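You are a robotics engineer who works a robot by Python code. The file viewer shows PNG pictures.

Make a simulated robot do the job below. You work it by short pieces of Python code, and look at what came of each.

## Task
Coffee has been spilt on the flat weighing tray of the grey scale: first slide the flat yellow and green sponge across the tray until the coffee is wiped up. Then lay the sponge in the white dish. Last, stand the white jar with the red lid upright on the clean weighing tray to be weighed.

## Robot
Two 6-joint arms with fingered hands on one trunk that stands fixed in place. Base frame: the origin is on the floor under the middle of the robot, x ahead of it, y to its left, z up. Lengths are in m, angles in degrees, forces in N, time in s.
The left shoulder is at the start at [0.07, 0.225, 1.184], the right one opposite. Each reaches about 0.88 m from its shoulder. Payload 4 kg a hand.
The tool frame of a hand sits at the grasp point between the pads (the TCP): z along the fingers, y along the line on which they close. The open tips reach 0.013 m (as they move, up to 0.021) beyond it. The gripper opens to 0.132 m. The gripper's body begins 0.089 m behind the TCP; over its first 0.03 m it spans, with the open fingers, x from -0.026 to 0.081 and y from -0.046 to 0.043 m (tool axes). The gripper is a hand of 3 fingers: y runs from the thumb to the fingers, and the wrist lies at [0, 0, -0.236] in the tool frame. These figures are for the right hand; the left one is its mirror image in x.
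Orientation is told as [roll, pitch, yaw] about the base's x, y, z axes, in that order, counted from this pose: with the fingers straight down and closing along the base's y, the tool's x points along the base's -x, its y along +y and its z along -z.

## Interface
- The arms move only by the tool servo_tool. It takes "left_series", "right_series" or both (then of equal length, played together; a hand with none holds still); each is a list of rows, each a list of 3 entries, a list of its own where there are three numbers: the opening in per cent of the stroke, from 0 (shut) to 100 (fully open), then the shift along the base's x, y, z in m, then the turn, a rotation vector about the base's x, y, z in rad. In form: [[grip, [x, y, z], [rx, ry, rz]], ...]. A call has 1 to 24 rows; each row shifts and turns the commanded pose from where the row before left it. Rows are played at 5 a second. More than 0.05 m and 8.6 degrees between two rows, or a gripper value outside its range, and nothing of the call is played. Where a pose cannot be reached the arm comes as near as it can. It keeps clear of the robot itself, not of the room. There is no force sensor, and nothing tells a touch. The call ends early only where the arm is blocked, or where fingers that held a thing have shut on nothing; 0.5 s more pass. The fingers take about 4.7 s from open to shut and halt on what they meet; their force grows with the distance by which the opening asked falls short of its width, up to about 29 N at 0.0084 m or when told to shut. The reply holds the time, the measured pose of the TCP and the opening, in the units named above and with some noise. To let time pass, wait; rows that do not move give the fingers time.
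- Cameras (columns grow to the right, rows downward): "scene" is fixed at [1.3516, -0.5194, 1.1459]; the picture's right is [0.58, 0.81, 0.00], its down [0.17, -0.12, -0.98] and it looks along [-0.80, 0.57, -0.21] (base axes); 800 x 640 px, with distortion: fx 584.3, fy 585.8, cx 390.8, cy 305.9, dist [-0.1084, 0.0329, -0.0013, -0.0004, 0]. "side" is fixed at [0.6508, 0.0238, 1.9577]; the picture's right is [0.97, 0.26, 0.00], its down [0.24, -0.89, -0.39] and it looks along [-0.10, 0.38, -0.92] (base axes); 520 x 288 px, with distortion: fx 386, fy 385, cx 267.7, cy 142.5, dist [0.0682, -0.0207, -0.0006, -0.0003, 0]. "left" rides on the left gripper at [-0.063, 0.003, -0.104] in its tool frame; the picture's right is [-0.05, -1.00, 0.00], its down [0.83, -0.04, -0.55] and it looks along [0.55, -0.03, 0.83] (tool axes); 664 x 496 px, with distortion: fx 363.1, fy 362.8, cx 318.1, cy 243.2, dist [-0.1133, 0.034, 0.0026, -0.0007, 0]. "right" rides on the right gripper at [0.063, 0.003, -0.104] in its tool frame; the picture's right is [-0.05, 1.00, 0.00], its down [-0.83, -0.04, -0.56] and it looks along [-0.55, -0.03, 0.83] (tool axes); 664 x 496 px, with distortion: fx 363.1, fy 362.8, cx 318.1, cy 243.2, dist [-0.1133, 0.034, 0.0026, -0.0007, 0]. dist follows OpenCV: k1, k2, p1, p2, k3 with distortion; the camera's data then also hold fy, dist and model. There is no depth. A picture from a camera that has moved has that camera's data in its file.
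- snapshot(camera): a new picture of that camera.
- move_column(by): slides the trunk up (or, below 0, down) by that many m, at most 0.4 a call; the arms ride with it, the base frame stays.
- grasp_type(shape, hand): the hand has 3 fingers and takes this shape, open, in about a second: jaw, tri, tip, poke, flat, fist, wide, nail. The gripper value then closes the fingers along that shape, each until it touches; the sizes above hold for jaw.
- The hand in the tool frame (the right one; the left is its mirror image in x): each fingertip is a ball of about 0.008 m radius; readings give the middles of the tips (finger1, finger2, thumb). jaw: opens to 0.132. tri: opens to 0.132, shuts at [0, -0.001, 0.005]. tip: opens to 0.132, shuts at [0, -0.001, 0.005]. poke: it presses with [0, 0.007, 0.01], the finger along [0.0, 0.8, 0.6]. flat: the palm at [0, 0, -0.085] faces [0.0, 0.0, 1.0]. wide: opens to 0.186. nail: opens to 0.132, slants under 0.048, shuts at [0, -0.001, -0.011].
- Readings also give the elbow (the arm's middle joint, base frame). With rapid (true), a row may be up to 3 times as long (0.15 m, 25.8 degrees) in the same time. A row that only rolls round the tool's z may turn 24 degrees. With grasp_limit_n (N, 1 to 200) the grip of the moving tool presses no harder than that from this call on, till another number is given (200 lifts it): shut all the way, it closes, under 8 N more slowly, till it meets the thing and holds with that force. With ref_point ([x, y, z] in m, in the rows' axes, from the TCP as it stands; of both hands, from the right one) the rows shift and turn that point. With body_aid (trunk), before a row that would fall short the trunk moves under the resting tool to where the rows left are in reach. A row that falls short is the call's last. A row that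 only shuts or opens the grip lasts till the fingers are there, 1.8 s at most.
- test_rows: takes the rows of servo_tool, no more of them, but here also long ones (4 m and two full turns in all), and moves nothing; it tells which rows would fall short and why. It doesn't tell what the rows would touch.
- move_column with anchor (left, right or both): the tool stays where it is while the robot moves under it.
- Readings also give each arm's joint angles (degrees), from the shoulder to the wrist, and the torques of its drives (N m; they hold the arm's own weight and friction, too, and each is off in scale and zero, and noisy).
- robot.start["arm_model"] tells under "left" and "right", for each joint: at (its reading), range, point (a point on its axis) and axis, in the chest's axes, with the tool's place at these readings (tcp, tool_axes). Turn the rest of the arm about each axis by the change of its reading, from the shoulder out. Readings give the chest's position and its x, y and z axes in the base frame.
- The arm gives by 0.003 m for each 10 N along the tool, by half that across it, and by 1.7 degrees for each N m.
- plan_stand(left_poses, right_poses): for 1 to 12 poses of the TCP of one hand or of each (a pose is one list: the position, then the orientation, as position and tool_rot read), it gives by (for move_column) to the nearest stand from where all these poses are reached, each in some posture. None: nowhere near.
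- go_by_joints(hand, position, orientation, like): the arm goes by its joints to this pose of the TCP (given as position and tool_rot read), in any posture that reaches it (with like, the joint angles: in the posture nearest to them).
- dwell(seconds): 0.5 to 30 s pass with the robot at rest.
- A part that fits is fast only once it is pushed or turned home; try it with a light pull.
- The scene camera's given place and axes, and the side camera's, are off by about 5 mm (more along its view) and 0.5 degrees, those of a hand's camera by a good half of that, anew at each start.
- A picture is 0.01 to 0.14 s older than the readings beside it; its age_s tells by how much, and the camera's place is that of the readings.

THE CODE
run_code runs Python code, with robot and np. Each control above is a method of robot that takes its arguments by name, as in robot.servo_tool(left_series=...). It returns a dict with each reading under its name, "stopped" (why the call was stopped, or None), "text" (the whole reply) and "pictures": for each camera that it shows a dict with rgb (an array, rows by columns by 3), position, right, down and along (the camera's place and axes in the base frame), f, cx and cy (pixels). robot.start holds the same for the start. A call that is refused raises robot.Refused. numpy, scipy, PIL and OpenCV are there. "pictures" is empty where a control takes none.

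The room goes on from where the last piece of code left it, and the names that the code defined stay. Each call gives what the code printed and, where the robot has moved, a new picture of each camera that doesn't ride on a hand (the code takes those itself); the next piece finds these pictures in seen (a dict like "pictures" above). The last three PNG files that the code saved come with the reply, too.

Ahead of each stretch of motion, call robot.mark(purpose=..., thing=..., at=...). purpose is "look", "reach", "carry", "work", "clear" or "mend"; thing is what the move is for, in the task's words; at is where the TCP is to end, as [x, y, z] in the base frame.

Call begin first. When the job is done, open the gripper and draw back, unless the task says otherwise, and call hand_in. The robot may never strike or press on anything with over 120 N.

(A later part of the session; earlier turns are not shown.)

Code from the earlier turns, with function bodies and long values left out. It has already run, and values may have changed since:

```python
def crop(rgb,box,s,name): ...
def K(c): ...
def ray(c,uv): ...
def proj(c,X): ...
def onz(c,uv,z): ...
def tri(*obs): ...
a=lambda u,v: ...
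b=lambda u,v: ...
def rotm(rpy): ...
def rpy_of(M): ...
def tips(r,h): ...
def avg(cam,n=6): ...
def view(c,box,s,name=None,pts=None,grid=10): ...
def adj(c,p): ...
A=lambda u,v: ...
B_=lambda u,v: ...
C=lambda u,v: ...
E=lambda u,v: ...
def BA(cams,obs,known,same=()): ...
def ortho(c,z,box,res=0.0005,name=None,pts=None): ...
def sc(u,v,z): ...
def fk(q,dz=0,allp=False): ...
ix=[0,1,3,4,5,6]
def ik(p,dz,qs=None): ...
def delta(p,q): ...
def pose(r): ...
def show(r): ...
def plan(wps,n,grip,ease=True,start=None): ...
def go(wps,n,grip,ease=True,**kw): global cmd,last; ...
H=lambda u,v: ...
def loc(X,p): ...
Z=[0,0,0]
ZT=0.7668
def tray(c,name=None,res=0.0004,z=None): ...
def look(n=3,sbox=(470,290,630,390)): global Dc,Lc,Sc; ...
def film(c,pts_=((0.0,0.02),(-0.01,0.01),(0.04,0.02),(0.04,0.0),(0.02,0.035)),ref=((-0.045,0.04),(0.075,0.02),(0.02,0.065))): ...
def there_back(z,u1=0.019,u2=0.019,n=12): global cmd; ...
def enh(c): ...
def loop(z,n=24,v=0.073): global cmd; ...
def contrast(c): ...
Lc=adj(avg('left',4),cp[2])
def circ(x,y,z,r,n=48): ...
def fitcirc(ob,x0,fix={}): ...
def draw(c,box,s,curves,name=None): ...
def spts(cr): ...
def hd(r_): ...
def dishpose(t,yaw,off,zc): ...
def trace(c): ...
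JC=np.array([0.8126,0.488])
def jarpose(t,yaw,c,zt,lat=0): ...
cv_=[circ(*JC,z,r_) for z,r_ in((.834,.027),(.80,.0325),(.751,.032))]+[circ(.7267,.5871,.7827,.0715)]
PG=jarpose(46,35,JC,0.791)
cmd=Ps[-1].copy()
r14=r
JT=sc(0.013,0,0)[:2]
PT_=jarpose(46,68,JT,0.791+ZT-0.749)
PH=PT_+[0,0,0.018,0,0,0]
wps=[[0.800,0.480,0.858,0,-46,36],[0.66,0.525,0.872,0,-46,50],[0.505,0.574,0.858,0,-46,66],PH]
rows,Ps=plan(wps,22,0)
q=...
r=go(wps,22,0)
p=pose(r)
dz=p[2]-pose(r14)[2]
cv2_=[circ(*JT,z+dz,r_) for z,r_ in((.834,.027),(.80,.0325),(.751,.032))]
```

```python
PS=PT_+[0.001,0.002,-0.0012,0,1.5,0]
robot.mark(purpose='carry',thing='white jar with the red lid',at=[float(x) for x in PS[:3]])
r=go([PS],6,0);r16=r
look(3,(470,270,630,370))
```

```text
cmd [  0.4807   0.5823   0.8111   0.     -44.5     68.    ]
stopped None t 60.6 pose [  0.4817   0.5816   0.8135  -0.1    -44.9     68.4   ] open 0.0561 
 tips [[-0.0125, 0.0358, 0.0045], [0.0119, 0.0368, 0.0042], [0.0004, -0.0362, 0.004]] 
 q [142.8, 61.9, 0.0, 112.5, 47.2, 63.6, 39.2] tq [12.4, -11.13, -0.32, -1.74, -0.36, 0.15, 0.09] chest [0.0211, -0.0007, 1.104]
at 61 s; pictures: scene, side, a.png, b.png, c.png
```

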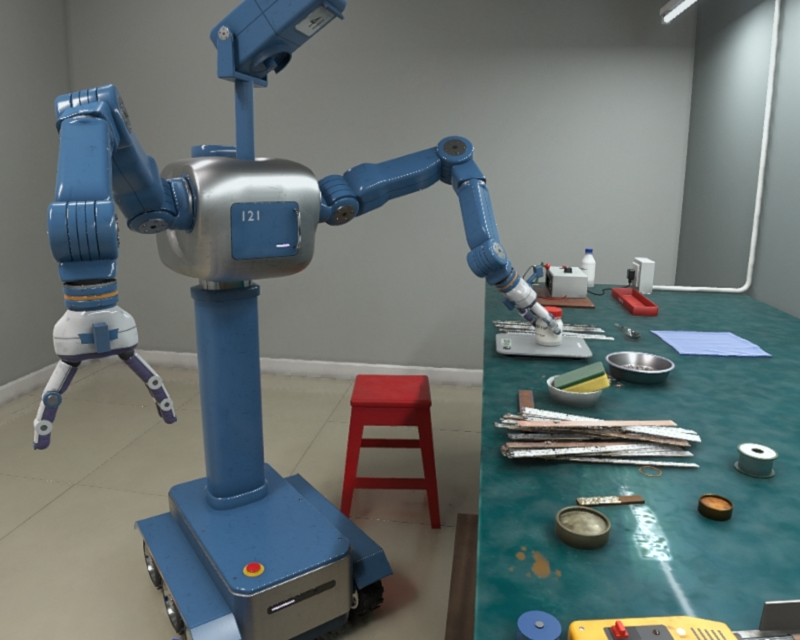

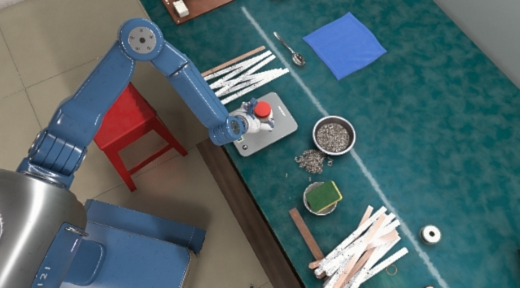

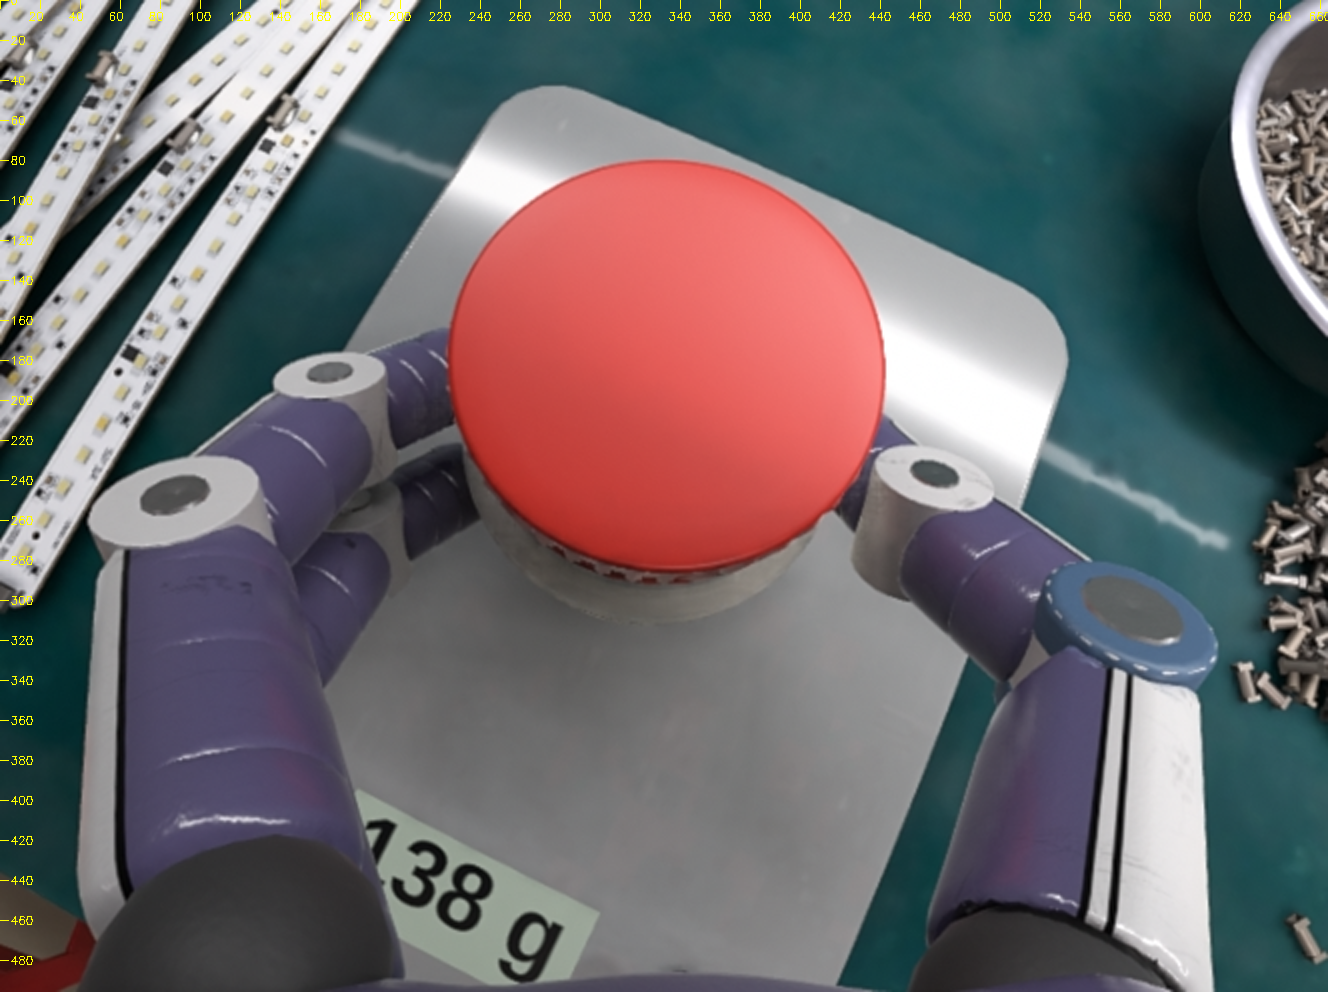

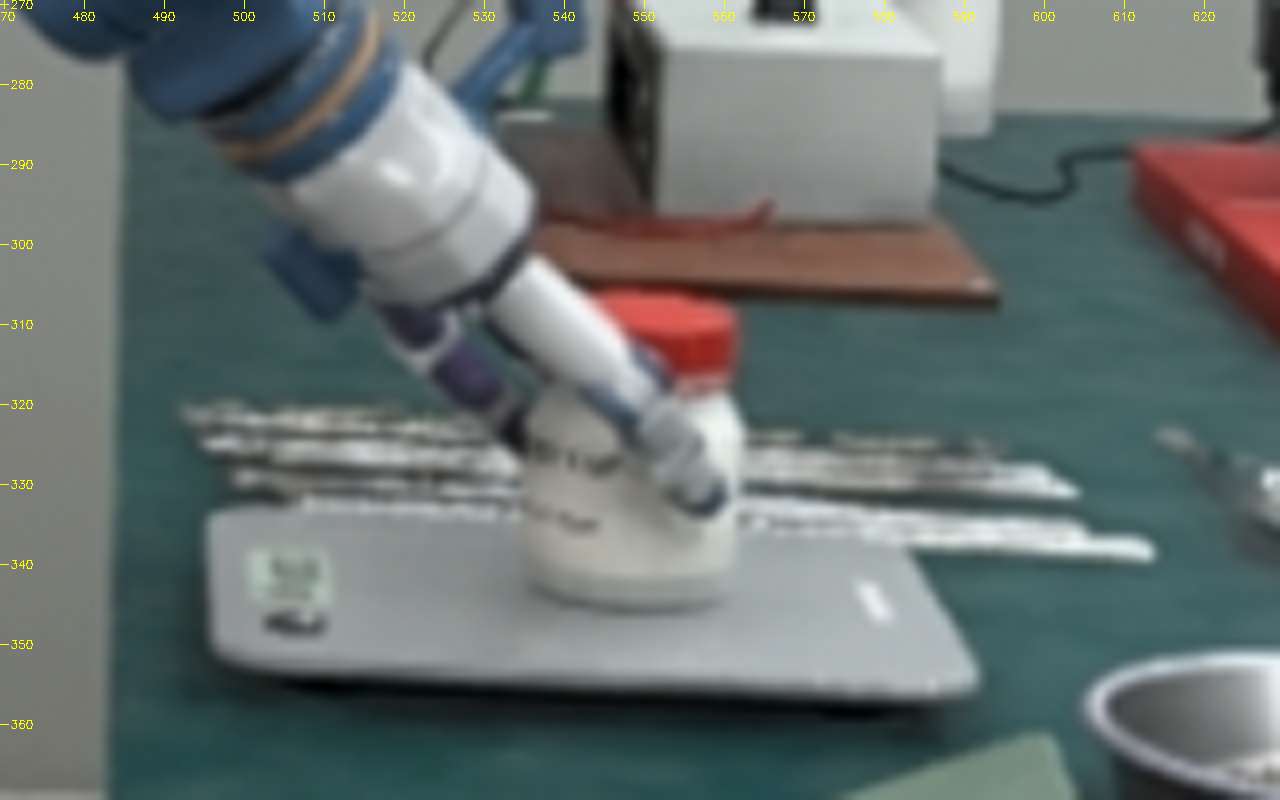

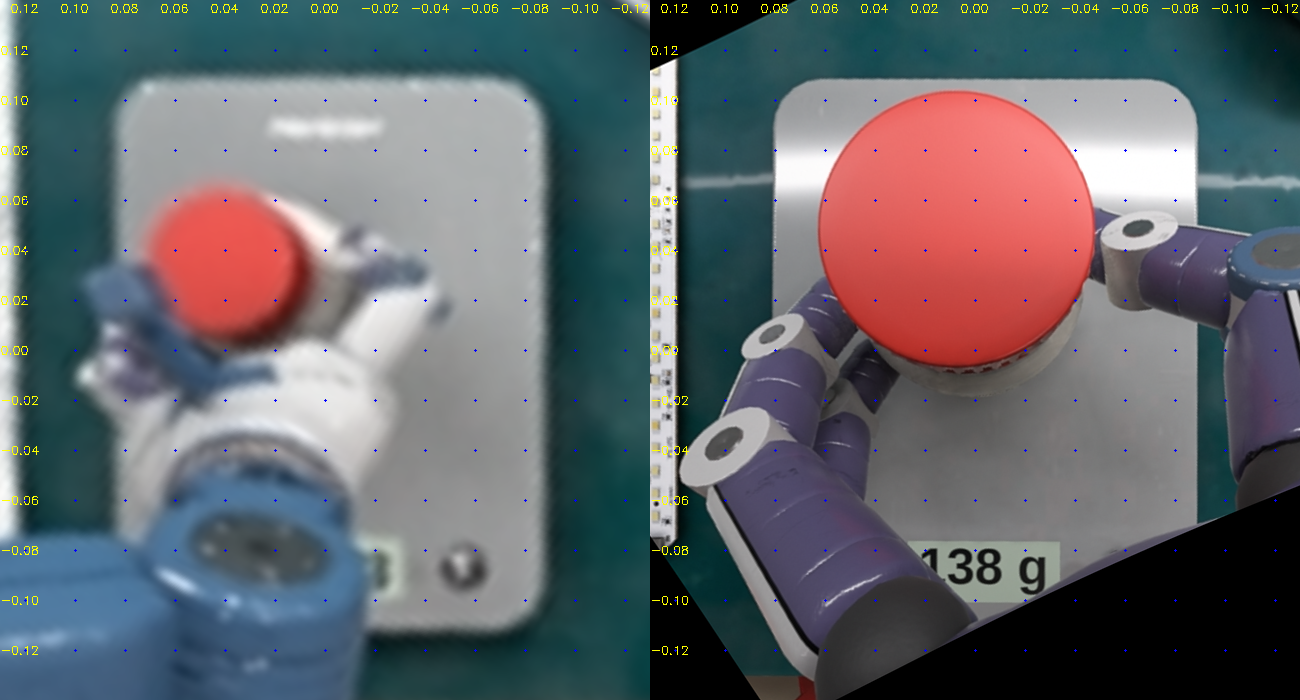

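```python
zt=rotm(cmd[3:])[:,2]
B1=cmd.copy();B1[:3]-=0.06*zt
B2=np.array([0.468,0.475,0.925,0,-33,60])
rows,Ps=plan([B1,B2],11,[74,80,86,92,100,100,100,100,100,100,100])
rows=[[68,Z,Z]]+rows
tt=robot.test_rows(left_series=rows)['text'];print(tt)
if tt.startswith('every'):
    robot.mark(purpose='clear',thing='white jar with the red lid',at=[float(x) for x in B2[:3]])
    r=robot.servo_tool(left_series=rows);cmd=Ps[-1].copy();show(r)
    look(4,(480,280,680,420))
    view(Sc,(480,280,680,420),7,'b.png');view(Dc,(200,70,380,230),7,'c.png')
```

```text
every row is in reach
left fingertips at the last pose, as now bent (base frame): [[0.444, 0.503, 0.928], [0.433, 0.486, 0.915], [0.501, 0.458, 0.923]]
stopped None t 65.3 pose [  0.4675   0.4739   0.9266  -0.1    -33.5     60.4   ] open 0.1319 
 tips [[-0.0116, 0.0743, 0.0047], [0.0114, 0.0742, 0.0057], [-0.0004, -0.0752, 0.0043]] 
 q [170.0, 59.2, 0.0, 126.7, 73.3, 70.7, 20.0] tq [11.44, -11.13, -0.06, -2.6, -0.47, 0.15, -0.02] chest [0.0213, -0.0007, 1.1039]
at 65 s; pictures: scene, side, a.png, b.png, c.png
```

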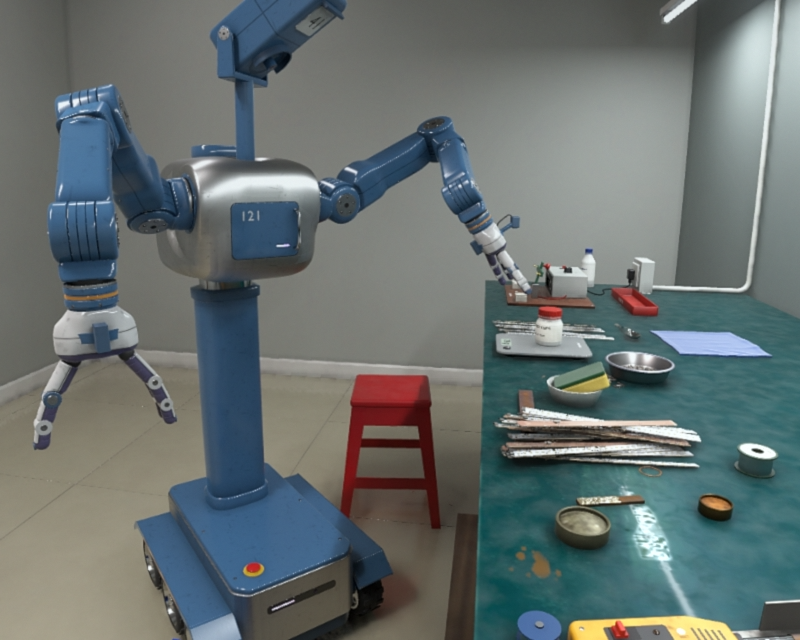

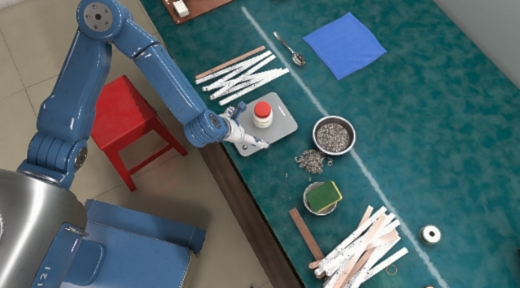

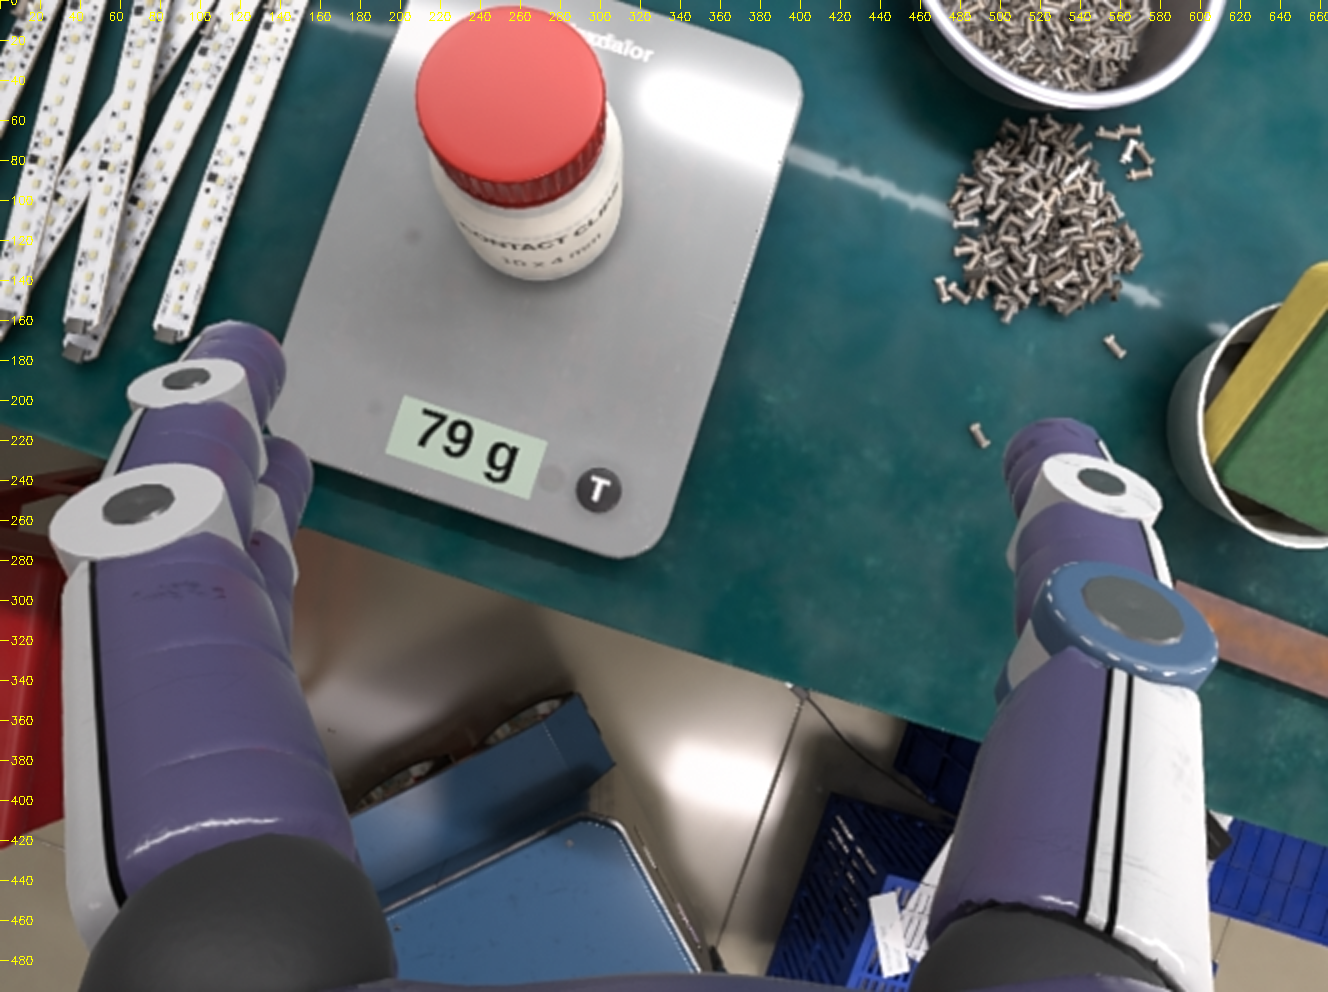

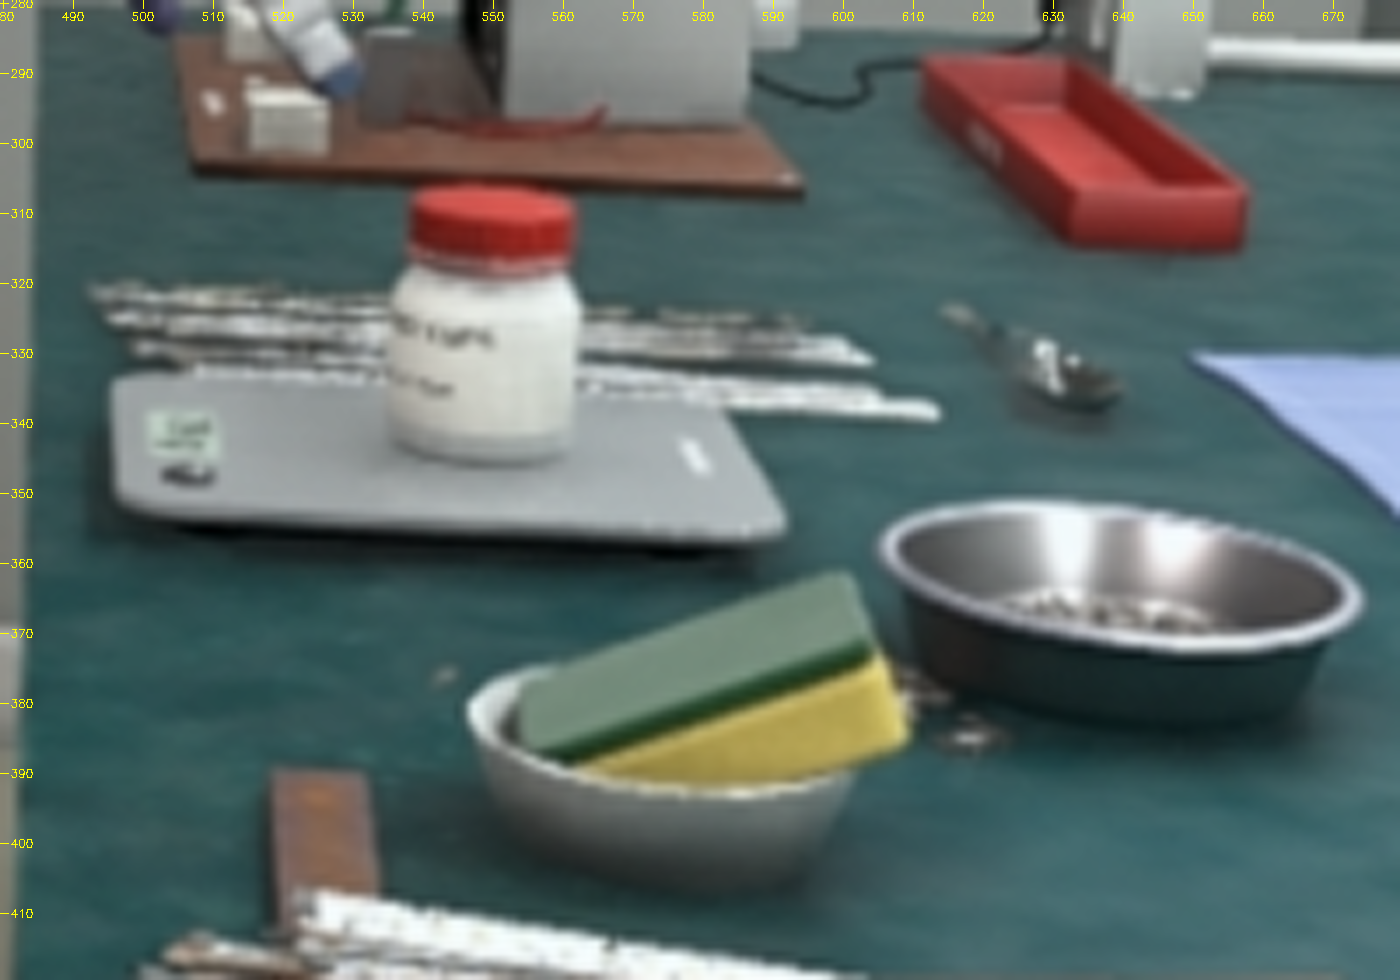

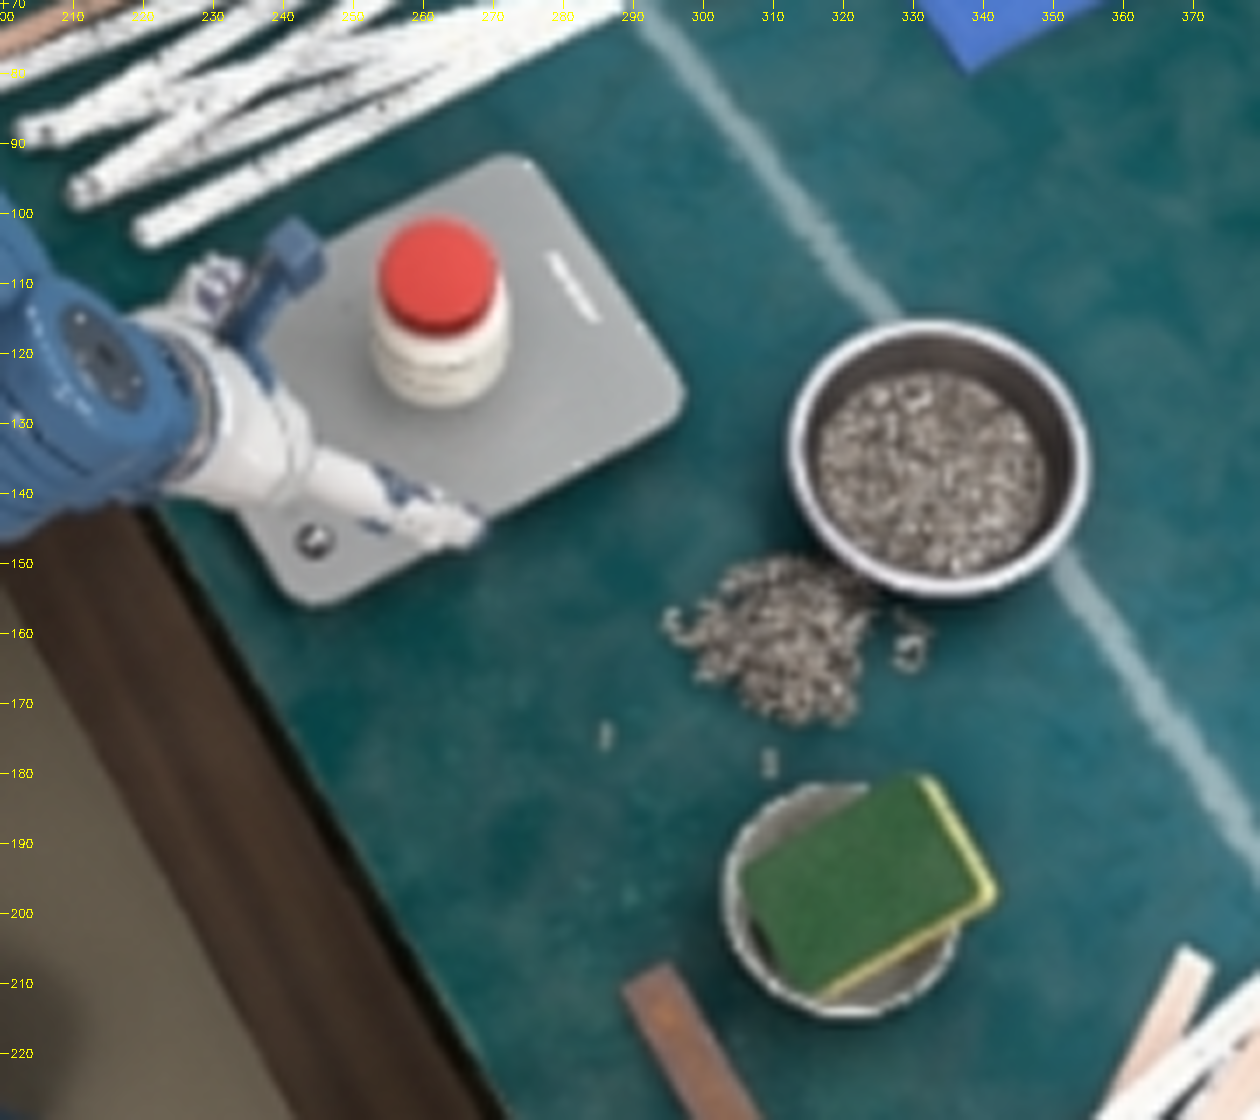

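Request:
hand_in()

```text
Handed in.
```

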